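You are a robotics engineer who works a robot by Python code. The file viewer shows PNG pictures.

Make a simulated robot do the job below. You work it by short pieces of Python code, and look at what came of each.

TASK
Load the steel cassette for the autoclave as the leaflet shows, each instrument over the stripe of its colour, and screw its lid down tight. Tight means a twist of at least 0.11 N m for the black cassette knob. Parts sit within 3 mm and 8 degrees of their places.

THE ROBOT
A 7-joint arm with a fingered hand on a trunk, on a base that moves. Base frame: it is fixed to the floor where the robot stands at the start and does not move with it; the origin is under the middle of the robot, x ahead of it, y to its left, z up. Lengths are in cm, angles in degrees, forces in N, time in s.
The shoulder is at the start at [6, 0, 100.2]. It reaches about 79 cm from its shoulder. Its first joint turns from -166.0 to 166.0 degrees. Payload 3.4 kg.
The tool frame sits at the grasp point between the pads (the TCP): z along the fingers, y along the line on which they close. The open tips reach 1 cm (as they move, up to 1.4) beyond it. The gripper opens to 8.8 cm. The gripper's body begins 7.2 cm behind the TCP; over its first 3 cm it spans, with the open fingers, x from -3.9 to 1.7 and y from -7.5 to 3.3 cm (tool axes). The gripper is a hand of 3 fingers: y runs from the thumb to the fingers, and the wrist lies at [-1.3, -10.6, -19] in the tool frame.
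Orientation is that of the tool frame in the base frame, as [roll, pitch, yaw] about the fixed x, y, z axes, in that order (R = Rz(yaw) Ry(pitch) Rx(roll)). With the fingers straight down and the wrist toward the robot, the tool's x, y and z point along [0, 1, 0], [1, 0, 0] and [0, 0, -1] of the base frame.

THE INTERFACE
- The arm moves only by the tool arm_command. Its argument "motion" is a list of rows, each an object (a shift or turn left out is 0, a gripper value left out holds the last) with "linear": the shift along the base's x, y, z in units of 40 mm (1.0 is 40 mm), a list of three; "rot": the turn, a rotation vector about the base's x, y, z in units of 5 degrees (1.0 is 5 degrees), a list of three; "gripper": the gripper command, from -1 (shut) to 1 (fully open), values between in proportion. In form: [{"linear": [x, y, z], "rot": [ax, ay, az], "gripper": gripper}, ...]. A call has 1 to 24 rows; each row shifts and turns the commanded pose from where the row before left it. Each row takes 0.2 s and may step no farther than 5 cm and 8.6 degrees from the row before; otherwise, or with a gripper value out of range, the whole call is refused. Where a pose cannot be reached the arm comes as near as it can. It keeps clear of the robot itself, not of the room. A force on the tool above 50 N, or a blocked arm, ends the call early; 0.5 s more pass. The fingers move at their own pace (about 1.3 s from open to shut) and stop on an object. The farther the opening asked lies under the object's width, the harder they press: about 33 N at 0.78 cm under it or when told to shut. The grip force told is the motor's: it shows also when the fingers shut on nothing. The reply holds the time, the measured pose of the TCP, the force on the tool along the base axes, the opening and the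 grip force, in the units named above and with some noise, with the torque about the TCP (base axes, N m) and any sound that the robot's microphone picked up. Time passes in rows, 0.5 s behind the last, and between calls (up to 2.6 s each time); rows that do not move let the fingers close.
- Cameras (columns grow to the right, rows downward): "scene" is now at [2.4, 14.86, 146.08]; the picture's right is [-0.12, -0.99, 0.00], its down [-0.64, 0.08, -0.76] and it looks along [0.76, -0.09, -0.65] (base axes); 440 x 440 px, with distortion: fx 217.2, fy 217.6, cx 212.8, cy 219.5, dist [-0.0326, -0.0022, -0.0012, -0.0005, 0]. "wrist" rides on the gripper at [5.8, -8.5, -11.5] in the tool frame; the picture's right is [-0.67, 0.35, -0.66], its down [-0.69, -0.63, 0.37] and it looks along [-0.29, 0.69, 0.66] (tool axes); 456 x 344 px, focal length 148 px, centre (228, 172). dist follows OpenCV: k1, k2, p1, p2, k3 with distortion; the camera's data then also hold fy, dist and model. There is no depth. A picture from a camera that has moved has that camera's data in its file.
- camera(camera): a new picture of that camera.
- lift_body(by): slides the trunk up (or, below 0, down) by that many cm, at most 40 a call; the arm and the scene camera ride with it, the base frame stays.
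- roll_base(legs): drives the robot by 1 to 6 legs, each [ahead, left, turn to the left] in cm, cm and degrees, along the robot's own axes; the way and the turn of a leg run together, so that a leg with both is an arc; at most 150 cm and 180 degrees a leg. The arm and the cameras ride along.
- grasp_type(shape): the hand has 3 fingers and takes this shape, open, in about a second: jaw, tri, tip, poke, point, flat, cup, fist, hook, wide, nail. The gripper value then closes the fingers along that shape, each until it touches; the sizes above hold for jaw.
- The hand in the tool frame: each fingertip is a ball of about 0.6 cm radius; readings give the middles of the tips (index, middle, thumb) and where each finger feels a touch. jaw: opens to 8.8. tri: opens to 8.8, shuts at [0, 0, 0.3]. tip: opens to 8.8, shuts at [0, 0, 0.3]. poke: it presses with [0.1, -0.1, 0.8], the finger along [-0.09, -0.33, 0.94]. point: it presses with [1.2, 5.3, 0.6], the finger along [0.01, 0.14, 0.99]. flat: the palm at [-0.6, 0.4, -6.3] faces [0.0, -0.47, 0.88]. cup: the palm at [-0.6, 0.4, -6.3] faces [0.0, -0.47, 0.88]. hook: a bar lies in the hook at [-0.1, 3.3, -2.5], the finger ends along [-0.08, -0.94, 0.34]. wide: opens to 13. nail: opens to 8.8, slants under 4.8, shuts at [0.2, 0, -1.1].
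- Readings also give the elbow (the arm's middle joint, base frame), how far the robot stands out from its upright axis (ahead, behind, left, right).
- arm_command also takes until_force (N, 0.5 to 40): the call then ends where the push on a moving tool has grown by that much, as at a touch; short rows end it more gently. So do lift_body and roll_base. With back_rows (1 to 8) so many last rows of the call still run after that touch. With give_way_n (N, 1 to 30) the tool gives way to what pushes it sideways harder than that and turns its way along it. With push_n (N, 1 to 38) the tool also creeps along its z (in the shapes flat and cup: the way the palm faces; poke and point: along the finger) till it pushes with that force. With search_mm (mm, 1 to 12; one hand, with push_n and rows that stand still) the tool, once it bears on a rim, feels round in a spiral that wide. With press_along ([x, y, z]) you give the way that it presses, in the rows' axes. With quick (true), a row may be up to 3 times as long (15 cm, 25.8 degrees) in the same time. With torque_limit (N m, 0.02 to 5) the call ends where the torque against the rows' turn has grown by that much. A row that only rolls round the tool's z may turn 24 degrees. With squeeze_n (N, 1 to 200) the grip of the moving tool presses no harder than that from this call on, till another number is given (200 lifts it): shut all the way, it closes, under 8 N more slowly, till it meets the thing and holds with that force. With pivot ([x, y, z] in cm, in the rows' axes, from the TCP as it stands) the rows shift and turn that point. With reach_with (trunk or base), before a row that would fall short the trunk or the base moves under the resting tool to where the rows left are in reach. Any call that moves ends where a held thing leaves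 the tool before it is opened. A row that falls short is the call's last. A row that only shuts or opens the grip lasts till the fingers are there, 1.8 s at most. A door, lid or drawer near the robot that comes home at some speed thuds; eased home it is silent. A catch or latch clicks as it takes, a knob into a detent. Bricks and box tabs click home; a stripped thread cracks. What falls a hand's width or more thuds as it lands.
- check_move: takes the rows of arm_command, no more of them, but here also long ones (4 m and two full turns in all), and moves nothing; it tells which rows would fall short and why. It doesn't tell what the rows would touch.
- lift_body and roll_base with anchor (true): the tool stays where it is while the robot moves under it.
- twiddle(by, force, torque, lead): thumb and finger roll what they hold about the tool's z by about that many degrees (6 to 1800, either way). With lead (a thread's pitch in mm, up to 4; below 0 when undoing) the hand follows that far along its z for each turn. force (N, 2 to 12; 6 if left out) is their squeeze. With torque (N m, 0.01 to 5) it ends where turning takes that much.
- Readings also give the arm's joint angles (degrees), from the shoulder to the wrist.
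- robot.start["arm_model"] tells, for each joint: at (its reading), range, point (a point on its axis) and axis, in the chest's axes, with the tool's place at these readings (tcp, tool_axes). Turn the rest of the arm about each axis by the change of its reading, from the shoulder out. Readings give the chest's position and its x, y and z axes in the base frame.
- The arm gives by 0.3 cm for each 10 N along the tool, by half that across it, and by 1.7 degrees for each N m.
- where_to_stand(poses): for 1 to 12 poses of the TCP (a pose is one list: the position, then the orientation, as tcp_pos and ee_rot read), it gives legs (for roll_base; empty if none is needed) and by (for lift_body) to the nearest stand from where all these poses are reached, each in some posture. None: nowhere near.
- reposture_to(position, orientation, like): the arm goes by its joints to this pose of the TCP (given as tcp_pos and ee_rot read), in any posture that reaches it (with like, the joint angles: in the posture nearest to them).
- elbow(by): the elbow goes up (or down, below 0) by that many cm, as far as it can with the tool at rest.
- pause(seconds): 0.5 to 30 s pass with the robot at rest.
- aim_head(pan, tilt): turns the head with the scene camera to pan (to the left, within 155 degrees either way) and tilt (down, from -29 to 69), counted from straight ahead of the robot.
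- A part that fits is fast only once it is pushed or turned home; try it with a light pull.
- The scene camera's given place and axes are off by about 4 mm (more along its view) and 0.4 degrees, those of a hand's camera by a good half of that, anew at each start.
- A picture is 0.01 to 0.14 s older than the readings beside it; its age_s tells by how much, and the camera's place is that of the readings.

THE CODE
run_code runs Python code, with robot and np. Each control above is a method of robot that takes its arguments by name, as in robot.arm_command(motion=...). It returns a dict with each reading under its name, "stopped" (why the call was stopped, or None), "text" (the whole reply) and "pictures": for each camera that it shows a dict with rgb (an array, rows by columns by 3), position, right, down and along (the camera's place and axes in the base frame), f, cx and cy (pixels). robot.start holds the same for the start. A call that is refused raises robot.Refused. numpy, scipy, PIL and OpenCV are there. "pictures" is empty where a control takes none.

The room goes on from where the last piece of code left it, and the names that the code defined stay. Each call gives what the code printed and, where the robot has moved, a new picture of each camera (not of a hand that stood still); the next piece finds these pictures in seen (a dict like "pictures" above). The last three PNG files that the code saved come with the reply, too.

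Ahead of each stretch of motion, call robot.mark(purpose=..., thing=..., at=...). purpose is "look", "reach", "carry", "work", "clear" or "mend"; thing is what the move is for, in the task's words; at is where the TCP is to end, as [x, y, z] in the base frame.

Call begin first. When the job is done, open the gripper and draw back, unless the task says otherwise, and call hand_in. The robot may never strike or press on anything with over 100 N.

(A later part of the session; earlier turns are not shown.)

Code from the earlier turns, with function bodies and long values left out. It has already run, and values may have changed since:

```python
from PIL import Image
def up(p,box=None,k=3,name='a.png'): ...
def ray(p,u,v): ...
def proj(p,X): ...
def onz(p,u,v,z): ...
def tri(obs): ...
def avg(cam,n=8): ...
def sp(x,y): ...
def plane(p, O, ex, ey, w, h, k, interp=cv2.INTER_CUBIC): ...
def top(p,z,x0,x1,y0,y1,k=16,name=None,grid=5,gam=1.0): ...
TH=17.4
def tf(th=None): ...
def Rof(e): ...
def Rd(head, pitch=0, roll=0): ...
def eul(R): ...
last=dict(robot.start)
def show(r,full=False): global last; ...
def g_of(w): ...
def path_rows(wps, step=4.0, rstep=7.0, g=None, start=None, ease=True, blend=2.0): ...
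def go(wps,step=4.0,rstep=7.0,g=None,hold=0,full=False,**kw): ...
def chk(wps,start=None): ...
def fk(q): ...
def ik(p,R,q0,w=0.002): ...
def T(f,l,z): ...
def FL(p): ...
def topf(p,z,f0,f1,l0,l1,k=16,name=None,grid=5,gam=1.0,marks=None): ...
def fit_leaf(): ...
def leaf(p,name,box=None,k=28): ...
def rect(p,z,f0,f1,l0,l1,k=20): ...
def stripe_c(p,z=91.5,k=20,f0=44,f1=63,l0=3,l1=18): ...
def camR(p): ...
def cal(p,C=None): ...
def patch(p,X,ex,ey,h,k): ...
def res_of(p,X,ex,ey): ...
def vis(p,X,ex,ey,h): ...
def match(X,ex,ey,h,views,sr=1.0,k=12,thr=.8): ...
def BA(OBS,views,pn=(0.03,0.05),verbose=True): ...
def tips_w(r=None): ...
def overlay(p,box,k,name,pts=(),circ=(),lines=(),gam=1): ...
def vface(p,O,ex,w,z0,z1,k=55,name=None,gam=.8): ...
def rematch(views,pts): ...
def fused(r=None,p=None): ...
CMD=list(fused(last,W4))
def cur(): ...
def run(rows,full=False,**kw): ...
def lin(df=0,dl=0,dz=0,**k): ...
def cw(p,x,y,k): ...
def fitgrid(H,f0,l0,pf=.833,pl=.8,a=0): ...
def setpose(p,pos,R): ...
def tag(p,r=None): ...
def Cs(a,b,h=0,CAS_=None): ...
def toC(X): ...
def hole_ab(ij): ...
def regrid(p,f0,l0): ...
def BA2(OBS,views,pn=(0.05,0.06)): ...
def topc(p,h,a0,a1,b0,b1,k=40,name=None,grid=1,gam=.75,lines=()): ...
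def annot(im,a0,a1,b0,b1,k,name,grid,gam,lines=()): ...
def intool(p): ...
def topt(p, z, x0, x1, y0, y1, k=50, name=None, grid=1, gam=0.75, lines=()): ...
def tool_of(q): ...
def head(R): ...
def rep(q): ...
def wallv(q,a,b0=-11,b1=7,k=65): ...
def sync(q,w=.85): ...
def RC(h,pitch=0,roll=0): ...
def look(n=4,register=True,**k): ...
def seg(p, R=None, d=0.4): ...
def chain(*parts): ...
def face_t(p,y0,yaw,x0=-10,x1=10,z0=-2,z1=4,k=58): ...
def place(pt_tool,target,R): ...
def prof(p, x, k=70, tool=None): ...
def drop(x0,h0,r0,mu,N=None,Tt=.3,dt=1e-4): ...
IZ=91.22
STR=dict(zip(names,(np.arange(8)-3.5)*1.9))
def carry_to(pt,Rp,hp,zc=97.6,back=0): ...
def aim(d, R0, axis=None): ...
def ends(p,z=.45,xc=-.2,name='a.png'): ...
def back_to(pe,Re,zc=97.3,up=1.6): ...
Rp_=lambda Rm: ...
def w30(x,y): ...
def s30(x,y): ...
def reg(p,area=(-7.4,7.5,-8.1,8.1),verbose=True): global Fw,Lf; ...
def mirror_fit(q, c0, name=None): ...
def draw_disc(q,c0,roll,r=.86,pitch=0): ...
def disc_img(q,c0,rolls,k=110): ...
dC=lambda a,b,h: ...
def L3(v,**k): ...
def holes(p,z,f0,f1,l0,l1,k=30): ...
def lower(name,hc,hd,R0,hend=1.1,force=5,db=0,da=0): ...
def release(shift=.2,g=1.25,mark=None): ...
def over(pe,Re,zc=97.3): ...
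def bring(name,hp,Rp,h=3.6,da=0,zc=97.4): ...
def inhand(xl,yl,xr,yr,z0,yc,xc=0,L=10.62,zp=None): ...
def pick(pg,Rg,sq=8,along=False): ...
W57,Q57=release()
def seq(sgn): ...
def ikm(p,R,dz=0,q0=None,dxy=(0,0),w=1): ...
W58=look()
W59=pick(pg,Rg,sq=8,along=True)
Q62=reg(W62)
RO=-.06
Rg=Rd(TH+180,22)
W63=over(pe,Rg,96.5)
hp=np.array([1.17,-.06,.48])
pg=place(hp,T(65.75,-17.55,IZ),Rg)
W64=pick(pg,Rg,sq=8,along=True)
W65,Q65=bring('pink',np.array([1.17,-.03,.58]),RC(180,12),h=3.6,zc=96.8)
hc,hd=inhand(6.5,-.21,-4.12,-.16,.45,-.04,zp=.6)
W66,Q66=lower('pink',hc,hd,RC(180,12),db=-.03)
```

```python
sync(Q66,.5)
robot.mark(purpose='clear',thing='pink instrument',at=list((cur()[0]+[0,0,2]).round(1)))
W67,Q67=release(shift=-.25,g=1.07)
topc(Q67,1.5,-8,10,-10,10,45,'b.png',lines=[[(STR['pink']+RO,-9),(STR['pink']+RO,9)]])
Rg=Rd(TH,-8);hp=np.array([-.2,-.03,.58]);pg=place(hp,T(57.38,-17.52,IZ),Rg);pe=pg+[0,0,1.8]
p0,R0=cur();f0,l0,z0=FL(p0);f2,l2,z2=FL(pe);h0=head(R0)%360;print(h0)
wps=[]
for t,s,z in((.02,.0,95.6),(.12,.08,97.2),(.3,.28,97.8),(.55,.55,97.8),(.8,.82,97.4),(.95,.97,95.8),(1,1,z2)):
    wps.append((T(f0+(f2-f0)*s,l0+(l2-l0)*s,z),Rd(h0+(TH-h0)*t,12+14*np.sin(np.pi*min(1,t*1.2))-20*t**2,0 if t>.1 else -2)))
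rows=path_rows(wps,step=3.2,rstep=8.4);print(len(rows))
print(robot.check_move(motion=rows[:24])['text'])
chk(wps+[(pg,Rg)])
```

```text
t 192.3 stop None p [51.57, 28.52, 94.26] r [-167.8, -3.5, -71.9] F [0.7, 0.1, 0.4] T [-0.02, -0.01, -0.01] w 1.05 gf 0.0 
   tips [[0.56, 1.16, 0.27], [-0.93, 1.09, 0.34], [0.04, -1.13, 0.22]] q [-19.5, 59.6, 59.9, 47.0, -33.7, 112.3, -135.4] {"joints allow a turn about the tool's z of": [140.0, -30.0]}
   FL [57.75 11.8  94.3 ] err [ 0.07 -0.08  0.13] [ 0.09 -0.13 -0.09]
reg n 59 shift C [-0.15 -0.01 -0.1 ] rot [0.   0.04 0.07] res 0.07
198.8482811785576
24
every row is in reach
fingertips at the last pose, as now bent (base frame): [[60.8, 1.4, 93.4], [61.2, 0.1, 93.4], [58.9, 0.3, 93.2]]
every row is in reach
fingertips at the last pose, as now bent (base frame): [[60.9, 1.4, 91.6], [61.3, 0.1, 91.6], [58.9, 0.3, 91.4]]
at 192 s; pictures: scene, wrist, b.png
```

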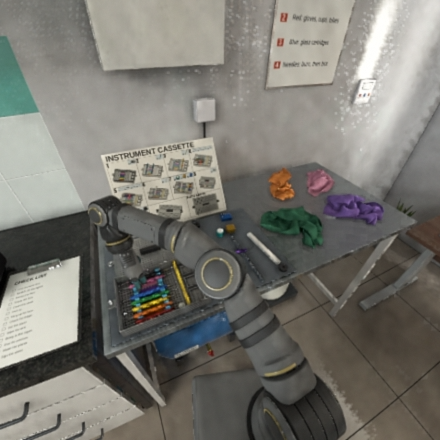

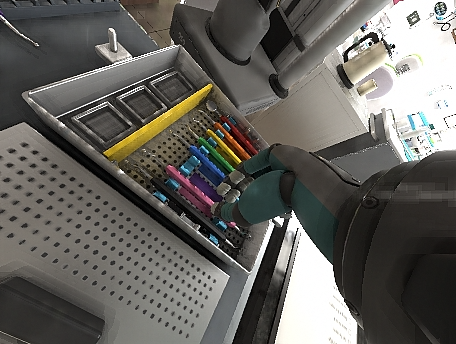

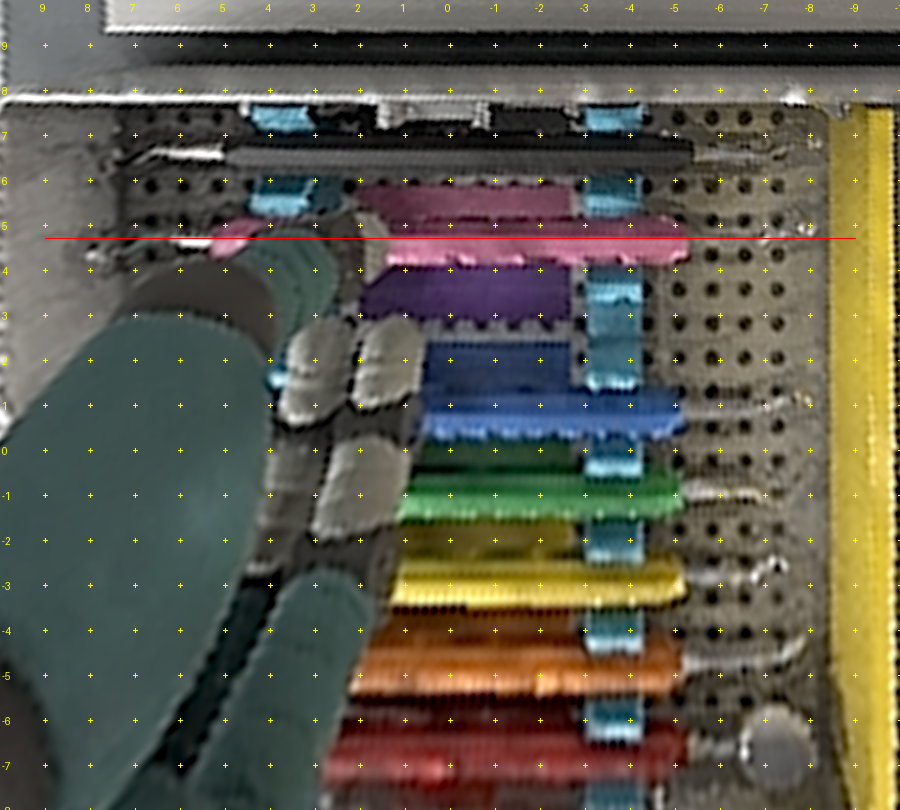

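```python
robot.mark(purpose='reach',thing='purple instrument',at=list(pg.round(1)))
r=run(rows);print(last['elbow'])
W68=look();topf(cal(W68),IZ,50,66,-28,-8,50,'a.png',grid=1,gam=.7);print(FL(W68['tcp'][0]))
```

```text
t 197.6 stop None p [59.86, 0.56, 93.56] r [171.9, 0.0, 107.7] F [1.0, 0.0, -0.3] T [-0.04, -0.03, 0.0] w 1.05 gf 0.1 
   tips [[0.56, 1.16, 0.27], [-0.93, 1.09, 0.34], [0.04, -1.13, 0.22]] q [59.4, -1.2, 55.8, 126.4, 55.7, 19.1, -68.9] {"joints allow a turn about the tool's z of": [10.0, -190.0]}
   FL [ 57.29 -17.4   93.62] err [-0.04 -0.08  0.02] [ 0.01 -0.09  0.33]
[20.62, -2.63, 126.31]
[ 57.32003116 -17.4007036   93.615294  ]
at 198 s; pictures: scene, wrist, a.png
```

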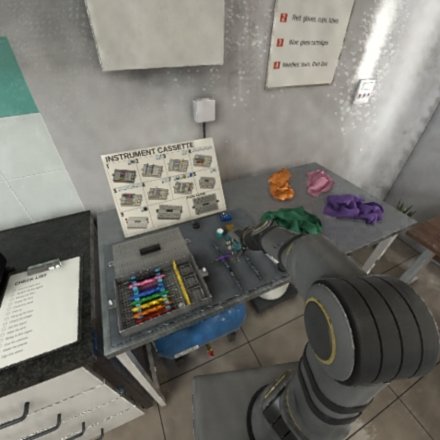

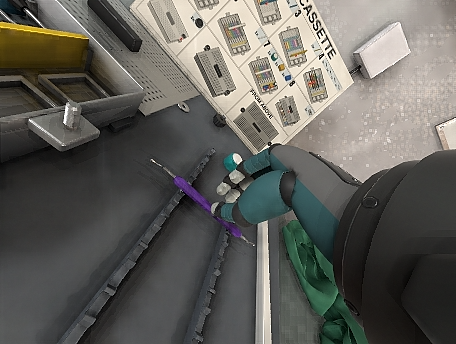

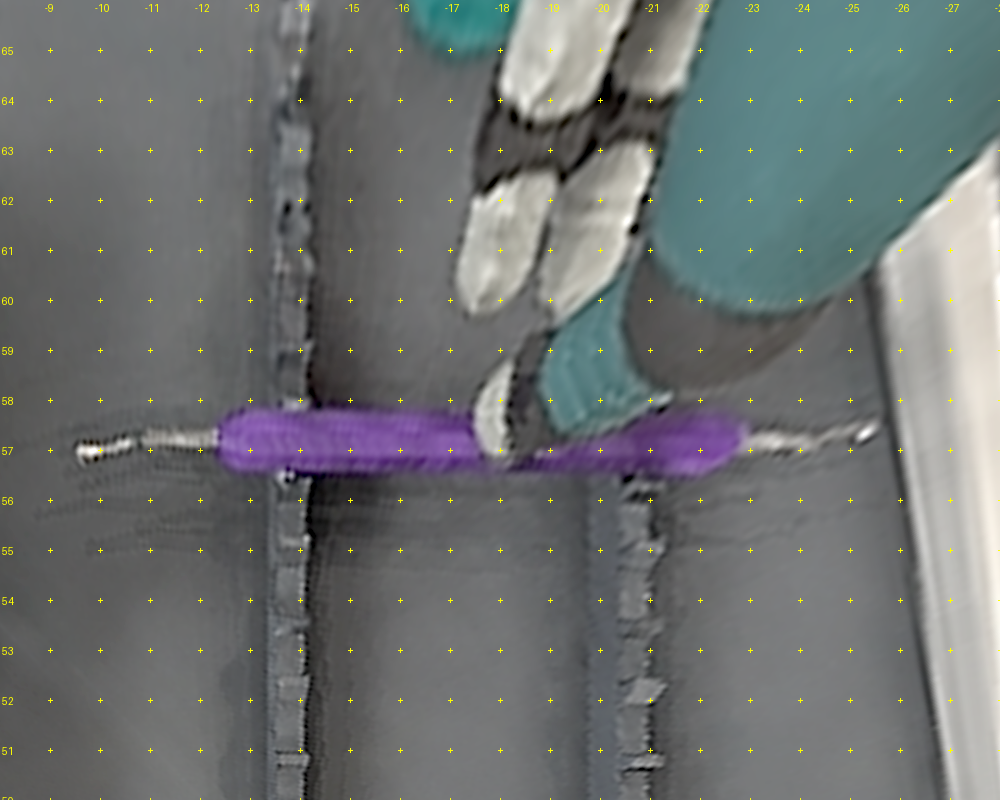

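```python
CMD[0]=CMD[0]+.5*(W68['tcp'][0]-CMD[0])
hp=np.array([-.2,-.03,.56]);pg=place(hp,T(57.24,-17.62,91.2),Rg)
W69=pick(pg,Rg,sq=8)
if W69 is not None:
    ends(W69,xc=-.2);up(W69,(130,110,330,290),5,'c.png')
```

```text
t 199.2 stop None p [59.77, 0.44, 91.94] r [171.9, 0.0, 107.7] F [0.3, 0.1, -0.7] T [-0.02, -0.01, 0.0] w 1.05 gf 0.0 
   tips [[0.56, 1.16, 0.27], [-0.93, 1.09, 0.34], [0.04, -1.13, 0.22]] q [58.7, 2.2, 55.7, 127.9, 59.4, 15.4, -74.7] {"joints allow a turn about the tool's z of": [10.0, -190.0]}
   FL [ 57.16 -17.5   91.95] err [-0.03 -0.08  0.19] [ 0.01 -0.1   0.31]
depth err [-0.09  0.02 -0.22]
t 200.9 stop None p [59.79, 0.58, 91.76] r [171.9, 0.0, 107.7] F [-0.3, -0.4, -0.2] T [-0.01, -0.01, 0.0] w 0.59 gf 7.9 
   tips [[0.52, 0.85, 0.32], [-0.91, 0.87, 0.3], [-0.01, -0.98, 0.19]] q [58.6, 2.8, 55.8, 128.0, 59.7, 14.7, -75.2] {'touch': [[0.52, 0.51, 0.36], [-0.91, 0.46, 0.27], [-0.02, -0.36, 0.24]], "joints allow a turn about the tool's z of": [10.0, -190.0]}
   FL [ 57.21 -17.45  91.75] err [ 0.   -0.01  0.11] [ 0.02 -0.11  0.25]
tcp [ 57.2  -17.47  91.67] aim [ 57.19 -17.42  91.76]
at 201 s; pictures: scene, wrist, a.png, c.png
```

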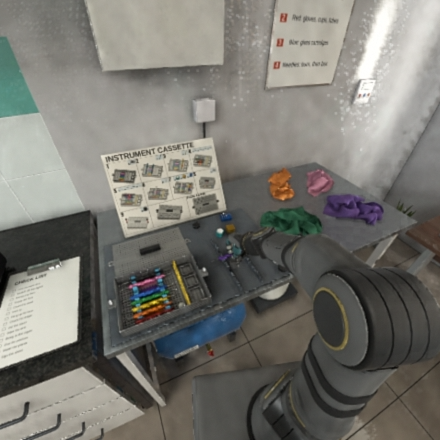

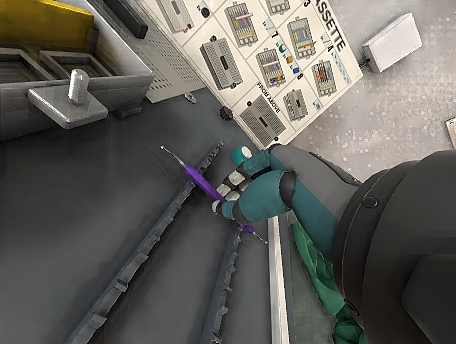

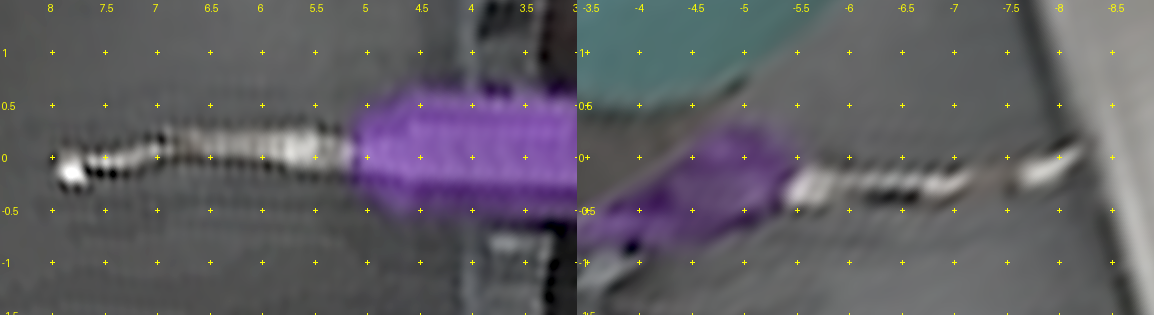

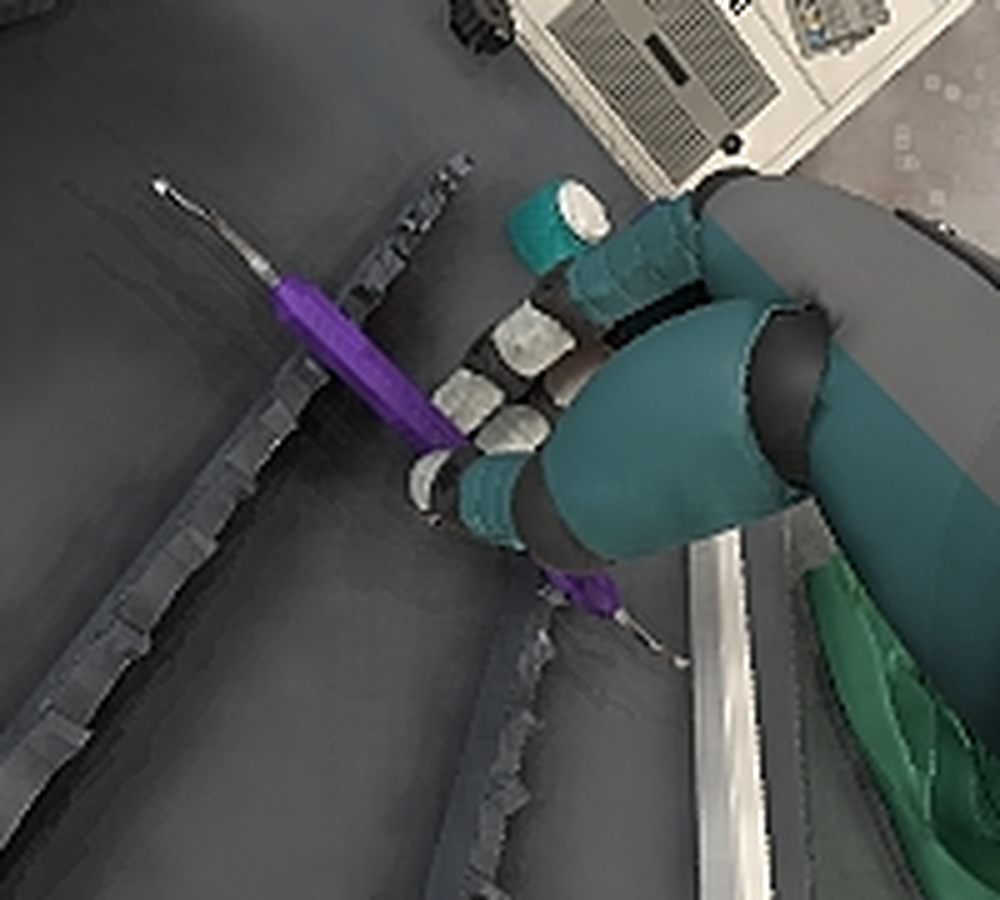

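```python
W70,Q70=bring('purple',np.array([-.15,-.03,.52]),RC(-1,-8),h=3.5,zc=97.2)
if W70 is not None:
    ends(W70,xc=-.2);topc(Q70,1.5,-4,10,-10,10,50,'b.png',lines=[[(STR[n]+RO,-9),(STR[n]+RO,9)] for n in('black','pink','purple','blue','green')]);up(W70,None,2.2,'c.png')
```

```text
every row is in reach 12
t 205.7 stop None p [50.33, 27.18, 93.86] r [171.9, -0.1, 106.3] F [0.6, 0.4, -0.6] T [0.0, -0.01, -0.01] w 0.51 gf 7.9 
   tips [[0.52, 0.85, 0.32], [-0.91, 0.87, 0.3], [-0.11, -0.82, 0.22]] q [51.6, -24.4, 93.0, 121.0, 3.0, 18.0, 31.9] {'touch': [[0.56, 0.48, 0.36], [-0.86, 0.46, 0.31], [-0.01, -0.36, 0.32]], "joints allow a turn about the tool's z of": [0.0, -20.0]}
   FL [56.21 10.83 93.84] err [ 0.1  -0.06 -0.23] [ 0.09 -0.02  0.3 ]
[13.25, 7.81, 124.13]
reg n 56 shift C [-0.05 -0.06  0.06] rot [-0.09 -0.08 -0.02] res 0.11
tool in C [2.75 0.1  3.88] head -0.7 tilt [ 7.91 -0.  ] | cmd [2.78 0.14 3.96] -1.0
at 206 s; pictures: scene, wrist, a.png, b.png, c.png
```

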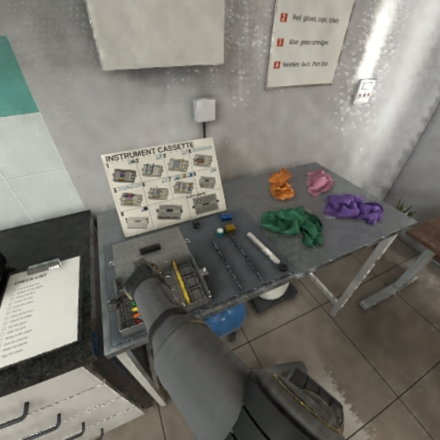

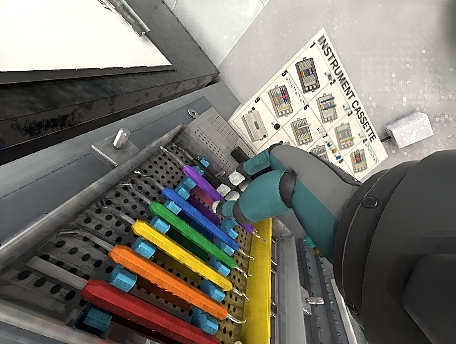

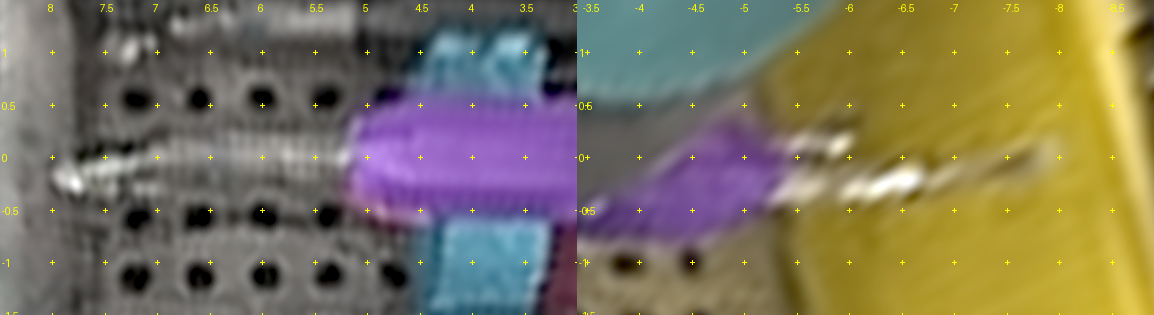

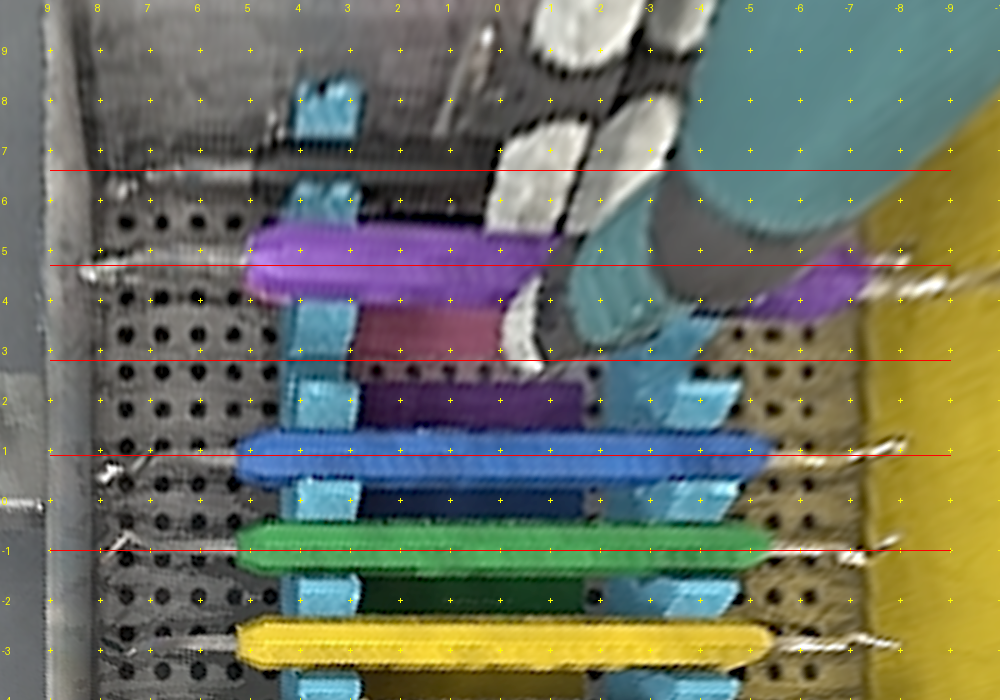

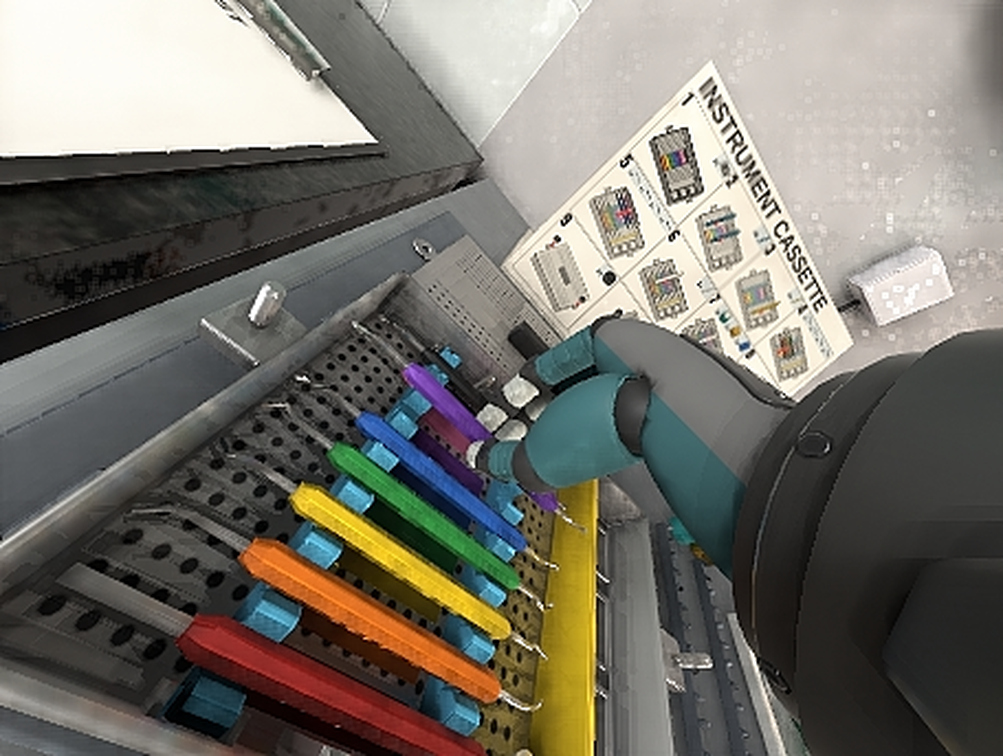

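```python
hc,hd=inhand(5.17,0,-5.3,-.33,.45,-.02,zp=.58)
sync(Q70,.6)
Rp=aim(hd,RC(0,-7));chk([(place(hc,Cs(2.8,0,2.7),Rp),Rp),(place(hc,Cs(2.8,0,1.2),Rp),Rp)])
W71,Q71=lower('purple',hc,hd,RC(0,-7),force=3.5,db=.05)
topc(Q71,1.5,-2,10,-10,10,50,'b.png',lines=[[(STR['purple']+RO,-9),(STR['purple']+RO,9)]]);up(W71,(110,100,320,290),4.5,'c.png')
```

```text
centre [-0.15 -0.04  0.63] yaw 1.9 dip of +x end 0.1
every row is in reach
fingertips at the last pose, as now bent (base frame): [[51.0, 28.0, 91.7], [51.4, 26.7, 91.7], [49.5, 27.0, 91.5]]
t 208.2 stop stopped in row 10: the force on the tool changed by as much as was asked; the commanded pose now lies on the row's line, as far along as the tool got p [50.29, 27.18, 92.32] r [172.9, 0.2, 108.8] F [0.2, 0.9, -0.3] T [-0.01, 0.01, -0.04] w 0.49 gf 8.3 
   tips [[0.52, 0.85, 0.32], [-0.91, 0.87, 0.3], [-0.01, -0.7, 0.19]] q [56.5, -22.6, 98.4, 121.7, 2.8, 15.5, 29.3] {'touch': [[0.47, 0.5, 0.31], [-0.92, 0.44, 0.28], [-0.03, -0.48, 0.34]], "joints allow a turn about the tool's z of": [0.0, -20.0], 'stopped in row 10': "the force on the tool changed by as much as was asked; the commanded pose now lies on the row's line, as far along as the tool got"}
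   FL [56.19 10.9  92.33] err [ 0.09 -0.04  0.54] [-0.12 -0.01 -0.03]
reg n 47 shift C [-0.09  0.08  0.04] rot [-0.12 -0.03  0.01] res 0.12
tool in C [2.8  0.23 2.39] head 1.83 tilt [6.92 0.01] | cmd [2.83 0.16 2.27] 1.91
[array([2.85, 3.68, 1.76]), array([2.85, 0.08, 1.76]), array([ 2.84, -3.52,  1.77])]
at 208 s; pictures: scene, wrist, b.png, c.png
```

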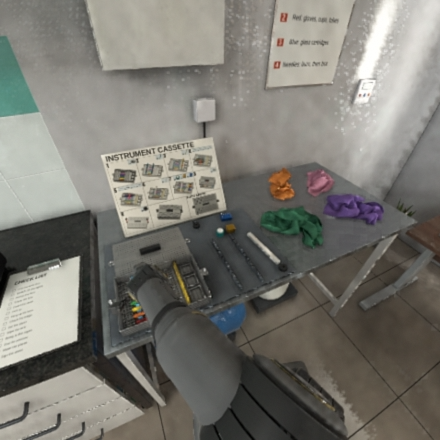

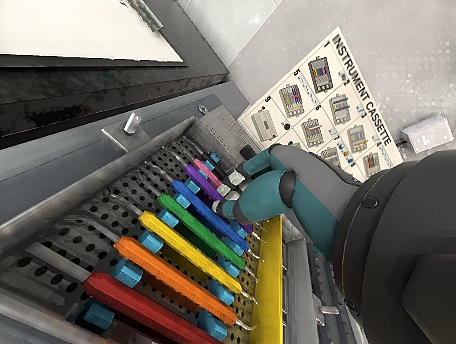

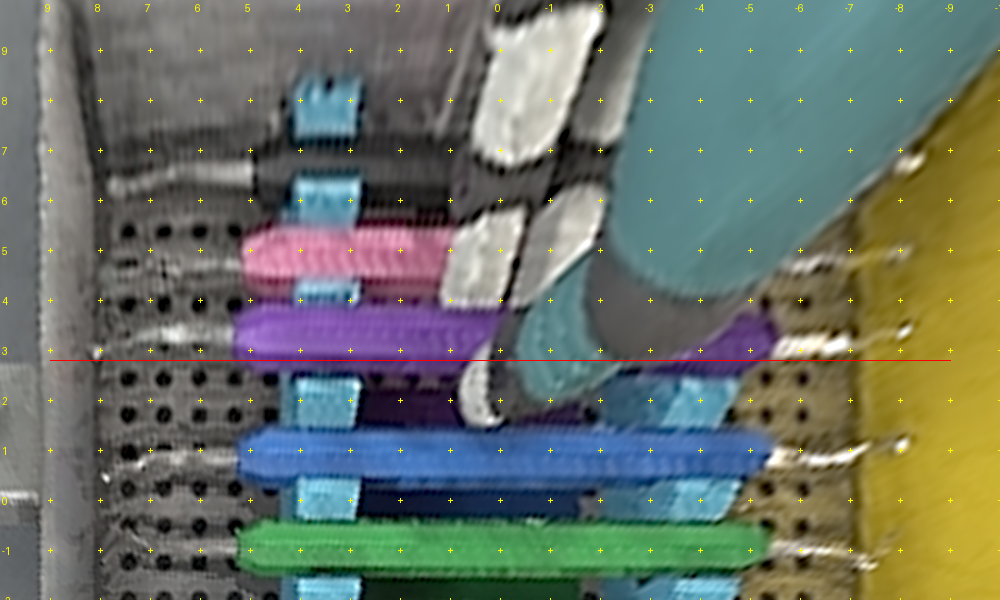

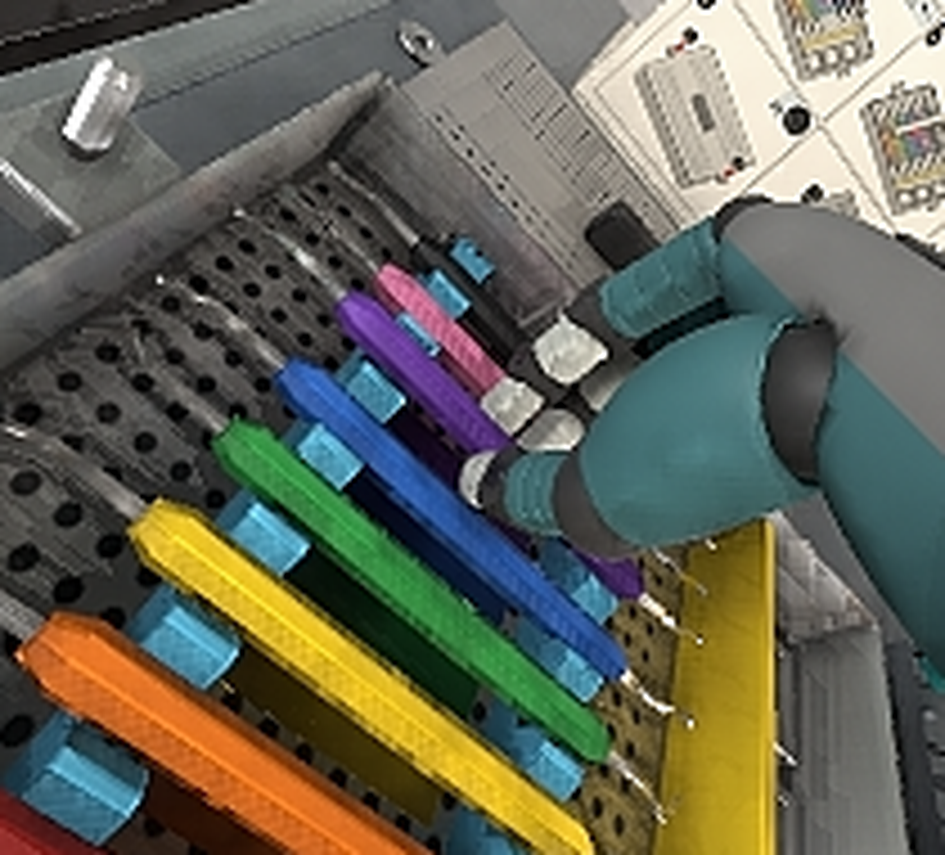

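```python
sync(Q71,.5)
robot.mark(purpose='clear',thing='purple instrument',at=list((cur()[0]+[0,0,2]).round(1)))
r=run([L3(dC(0,0,.12),gripper=g_of(.95)),L3(dC(0,0,.13)),L3(dC(0,0,.5)),L3(dC(0,0,1.2))])
W72=look();Q72=reg(W72);rep(Q72);sync(Q72,.5)
topc(Q72,1.5,-8,10,-10,10,45,'b.png',lines=[[(STR['purple']+RO,-9),(STR['purple']+RO,9)]]);up(W72,(60,90,320,340),3.8,'c.png')
topf(cal(W58),90.67,44,68,-34,-24,42,'a.png',grid=1,gam=.9)
```

```text
t 209.5 stop None p [50.18, 27.08, 94.32] r [172.9, 0.2, 108.8] F [-0.3, 0.2, -0.9] T [0.0, 0.04, 0.04] w 1.03 gf 0.0 
   tips [[0.53, 1.03, 0.38], [-0.86, 1.09, 0.32], [0.0, -1.1, 0.22]] q [51.1, -21.2, 92.4, 120.5, 1.6, 18.7, 29.1] {"joints allow a turn about the tool's z of": [0.0, -20.0]}
   FL [56.09 10.81 94.33] err [-0.08 -0.12 -0.01] [ 0.02 -0.11 -0.01]
reg n 48 shift C [-0.04  0.01  0.07] rot [-0.09 -0.06 -0.02] res 0.13
tool in C [2.65 0.11 4.32] head 1.86 tilt [6.92 0.08] | cmd [2.8  0.16 4.28] 1.87
at 210 s; pictures: scene, wrist, b.png, c.png, a.png
```

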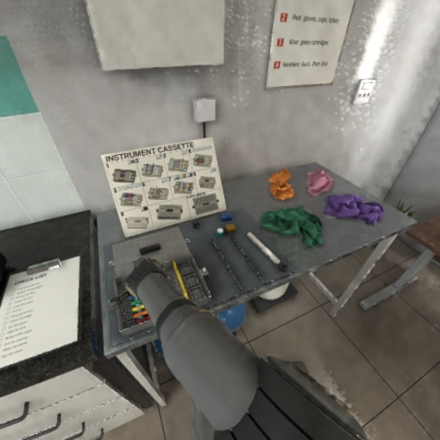

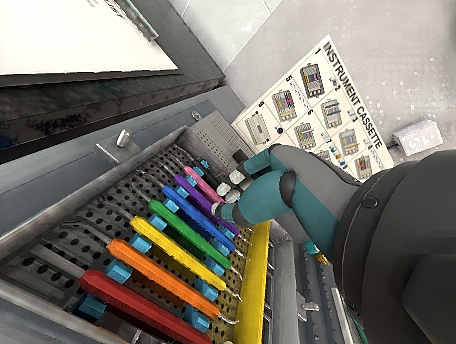

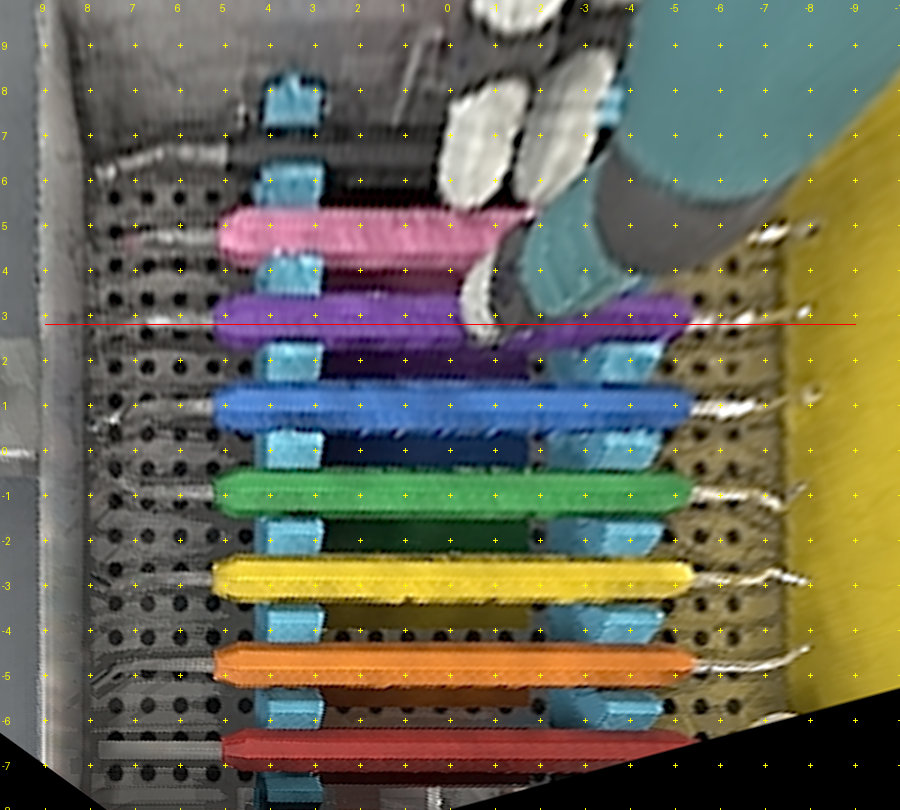

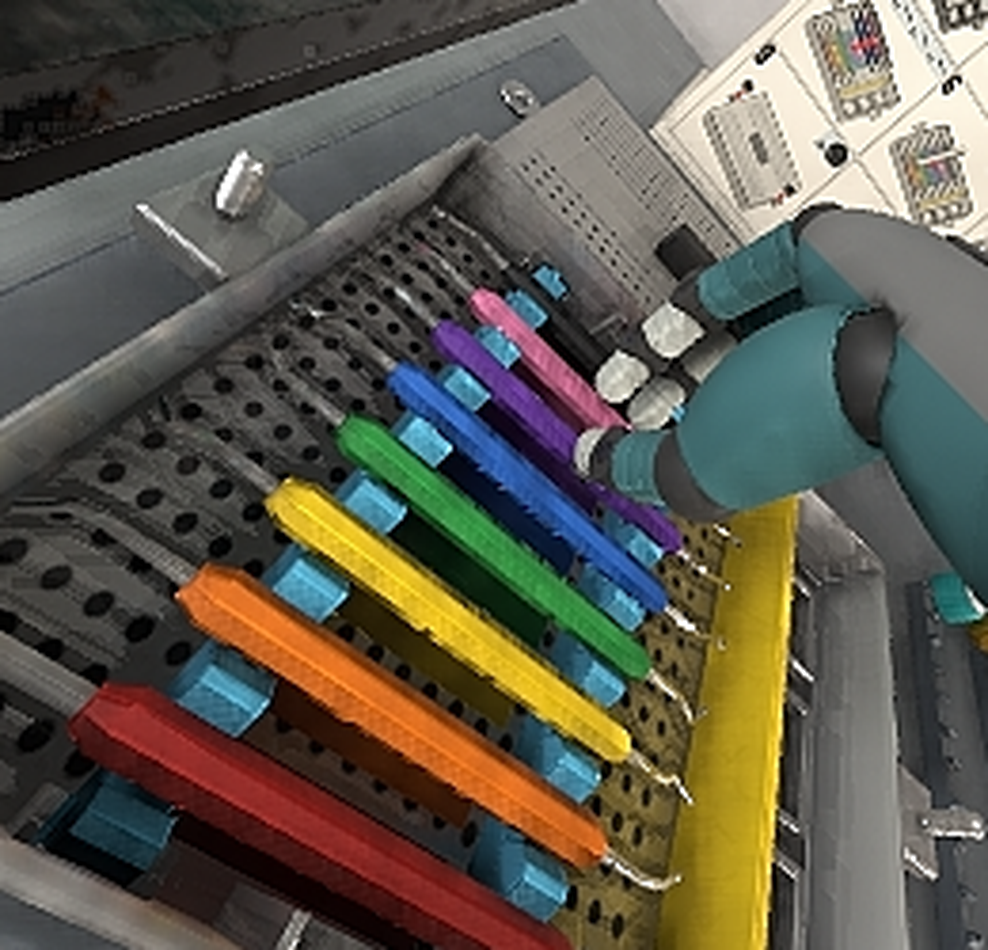

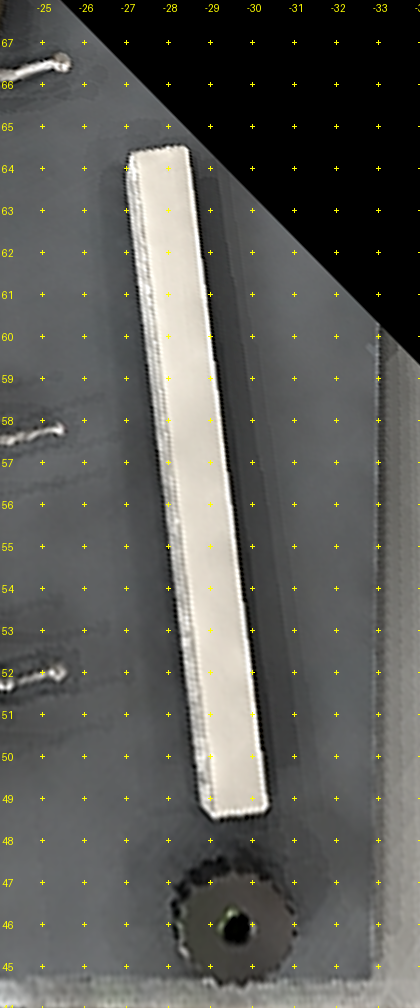

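```python
def strip(Q,a,b0,b1,h=1.45,k=110):
    return np.array(topc(Q,h,a-.7,a+.7,b0,b1,k,None,grid=.5,gam=.6))
ims=[]
for Q in(Q62,Q65,Q67,Q72):
    print(toC(Q['position']).round(1))
    ims.append(np.hstack([strip(Q,6.6,4,8.5),strip(Q,6.6,-8.5,-4)]))
for Q in(Q62,Q57,Q72):
    ims.append(np.hstack([strip(Q,-6.65,4,8.5),strip(Q,-6.65,-8.5,-4)]))
Image.fromarray(np.vstack(ims)).save('a.png')
```

```text
[ 6.2 -8.2 18.8]
[10.7 -4.8 17.2]
[10.5 -4.  17.5]
[-7.6  5.9 14.6]
at 210 s; pictures: a.png
```

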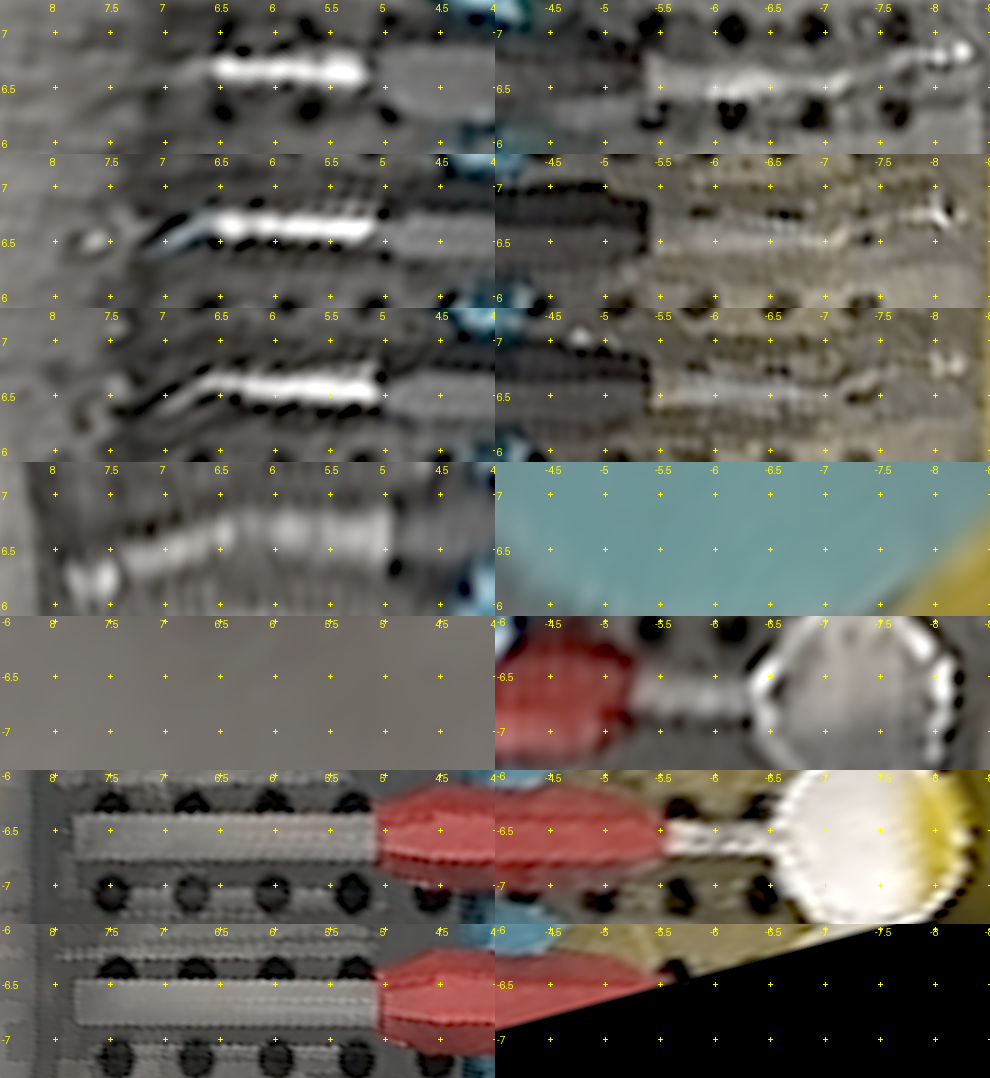

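```python
ims=[]
for W in(W58,W59,W63,W64):
    print(FL(W['position']).round(1))
    a=np.array(topf(cal(W),90.7,62.5,66,-30,-26,75,None,grid=.5,gam=1.3));b=np.array(topf(cal(W),90.7,47,50.5,-31.5,-27.5,75,None,grid=.5,gam=1.3))
    ims.append(np.vstack([a,b]))
Image.fromarray(np.hstack(ims)).save('a.png')
up(W63,(110,10,250,140),7,'b.png')
```

```text
[ 53.  -25.  107.8]
[ 53.9 -25.1 105.7]
[ 68.3 -22.2 107.4]
[ 69.3 -22.4 105.6]
at 210 s; pictures: a.png, b.png
```

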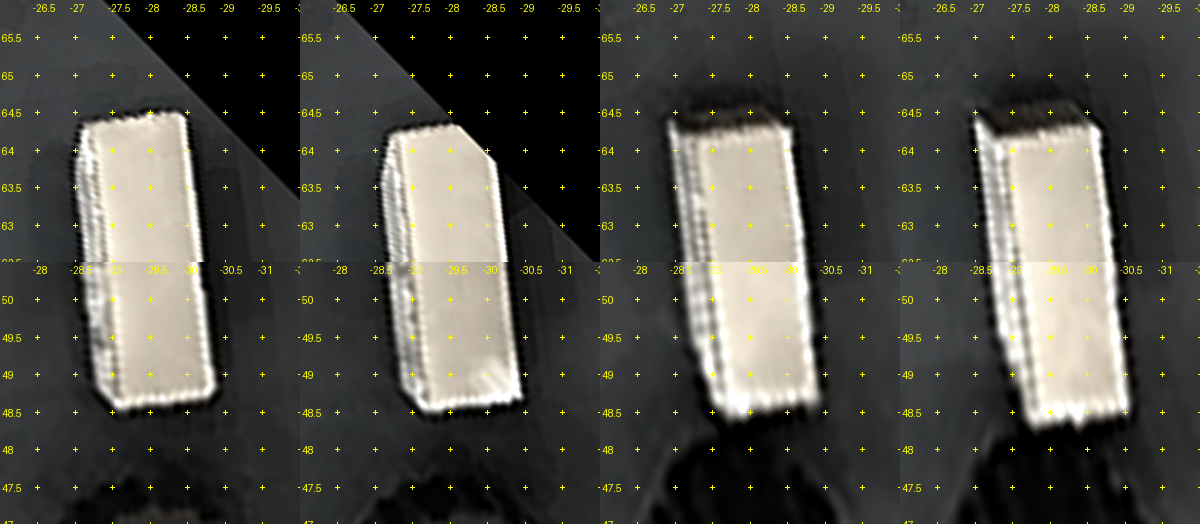

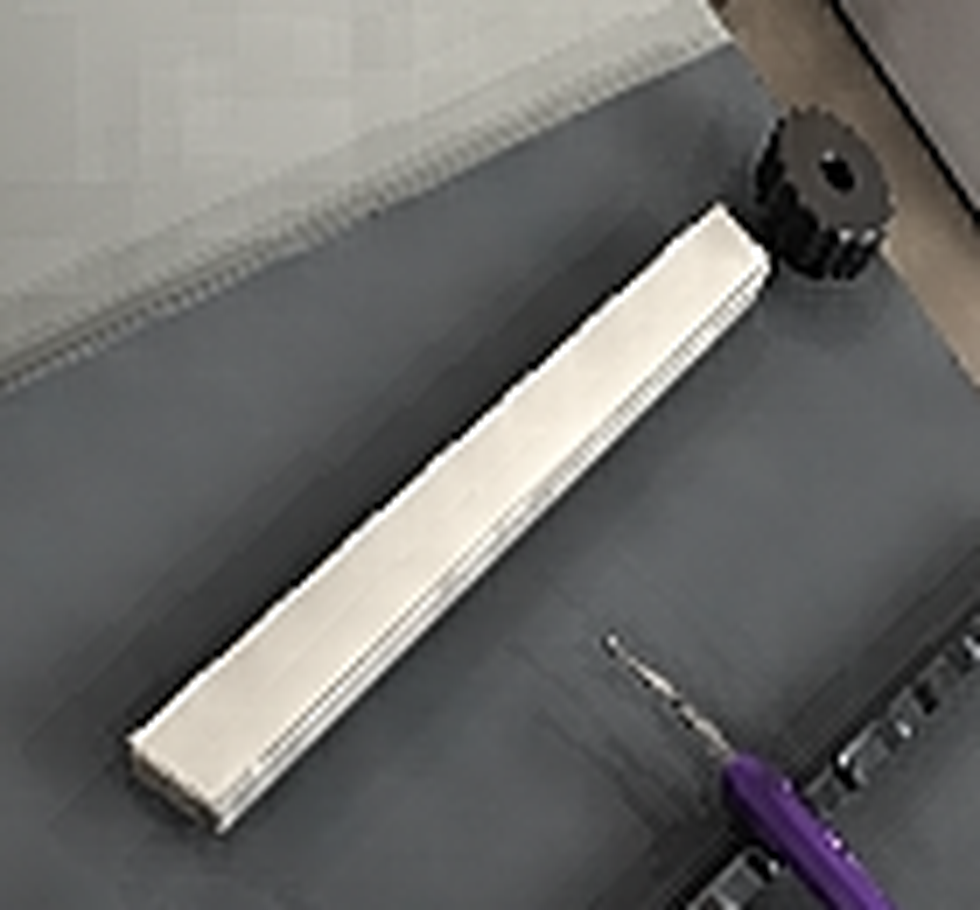

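```python
def swing(pe,h1,t1,zc=97.4,g=None,tmid=0,roll1=0,step=3.3,rstep=8.2,h0=None,first=None):
    p0,R0=cur();f0,l0,z0=FL(p0);f2,l2,z2=FL(pe);h0=head(R0) if h0 is None else h0
    E=(Rd(h0).inv()*R0).as_euler('XYZ',degrees=True);t0,r0=E[0],E[1]
    wps=[]
    for t,s,z in((.01,.0,max(z0+.3,zc-2.0)),(.1,.08,max(z0+.3,zc-.5)),(.3,.28,zc),(.55,.55,zc),(.82,.82,zc-.1),(.97,.97,max(z2+.6,zc-1.8)),(1,1,z2)):
        wps.append((T(f0+(f2-f0)*s,l0+(l2-l0)*s,z),Rd(h0+(h1-h0)*t,t0+(t1-t0)*t+tmid*np.sin(np.pi*t),r0+(roll1-r0)*t)))
    rows=path_rows(wps,step=step,rstep=rstep,g=g)
    t=robot.check_move(motion=rows[:24])['text'].split('\n')[0];print(len(rows),t)
    return rows if t.startswith('every') else None
BAR=T(56.48,-28.78,90.85);Rg=Rd(TH+96.6,8);pg=place([-.15,0,0],BAR+[0,0,-.05],Rg);pe=pg+[0,0,2.2]
rows=swing(pe,TH+96.6,8,97.4,g=g_of(2.0),tmid=5)
if rows:
    robot.mark(purpose='reach',thing='white bar',at=list(pg.round(1)))
    r=run(rows);print(last['elbow'])
    W73=look();topf(cal(W73),90.85,44,68,-35,-23,42,'a.png',grid=1,gam=1);up(W73,None,2.2,'c.png');print(FL(W73['tcp'][0]),FL(W73['position']))
```

```text
15 every row is in reach
t 213.8 stop None p [62.35, -10.56, 93.1] r [-172.3, 0.2, -155.9] F [-0.6, 0.4, 0.1] T [-0.02, -0.03, 0.01] w 1.99 gf 0.0 
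   tips [[0.53, 1.59, 0.26], [-0.88, 1.51, 0.43], [0.03, -1.56, 0.21]] q [31.6, 45.5, 28.1, 60.0, 4.9, 94.3, -122.7] {"joints allow a turn about the tool's z of": [100.0, -40.0]}
   FL [ 56.39 -28.73  93.1 ] err [0.06 0.06 0.1 ] [ 0.31 -0.16  0.08]
[36.04, -12.3, 116.32]
[ 56.45443521 -28.61793641  93.17287138] [ 51.25023703 -36.26729973 105.67864453]
at 214 s; pictures: scene, wrist, a.png, c.png
```

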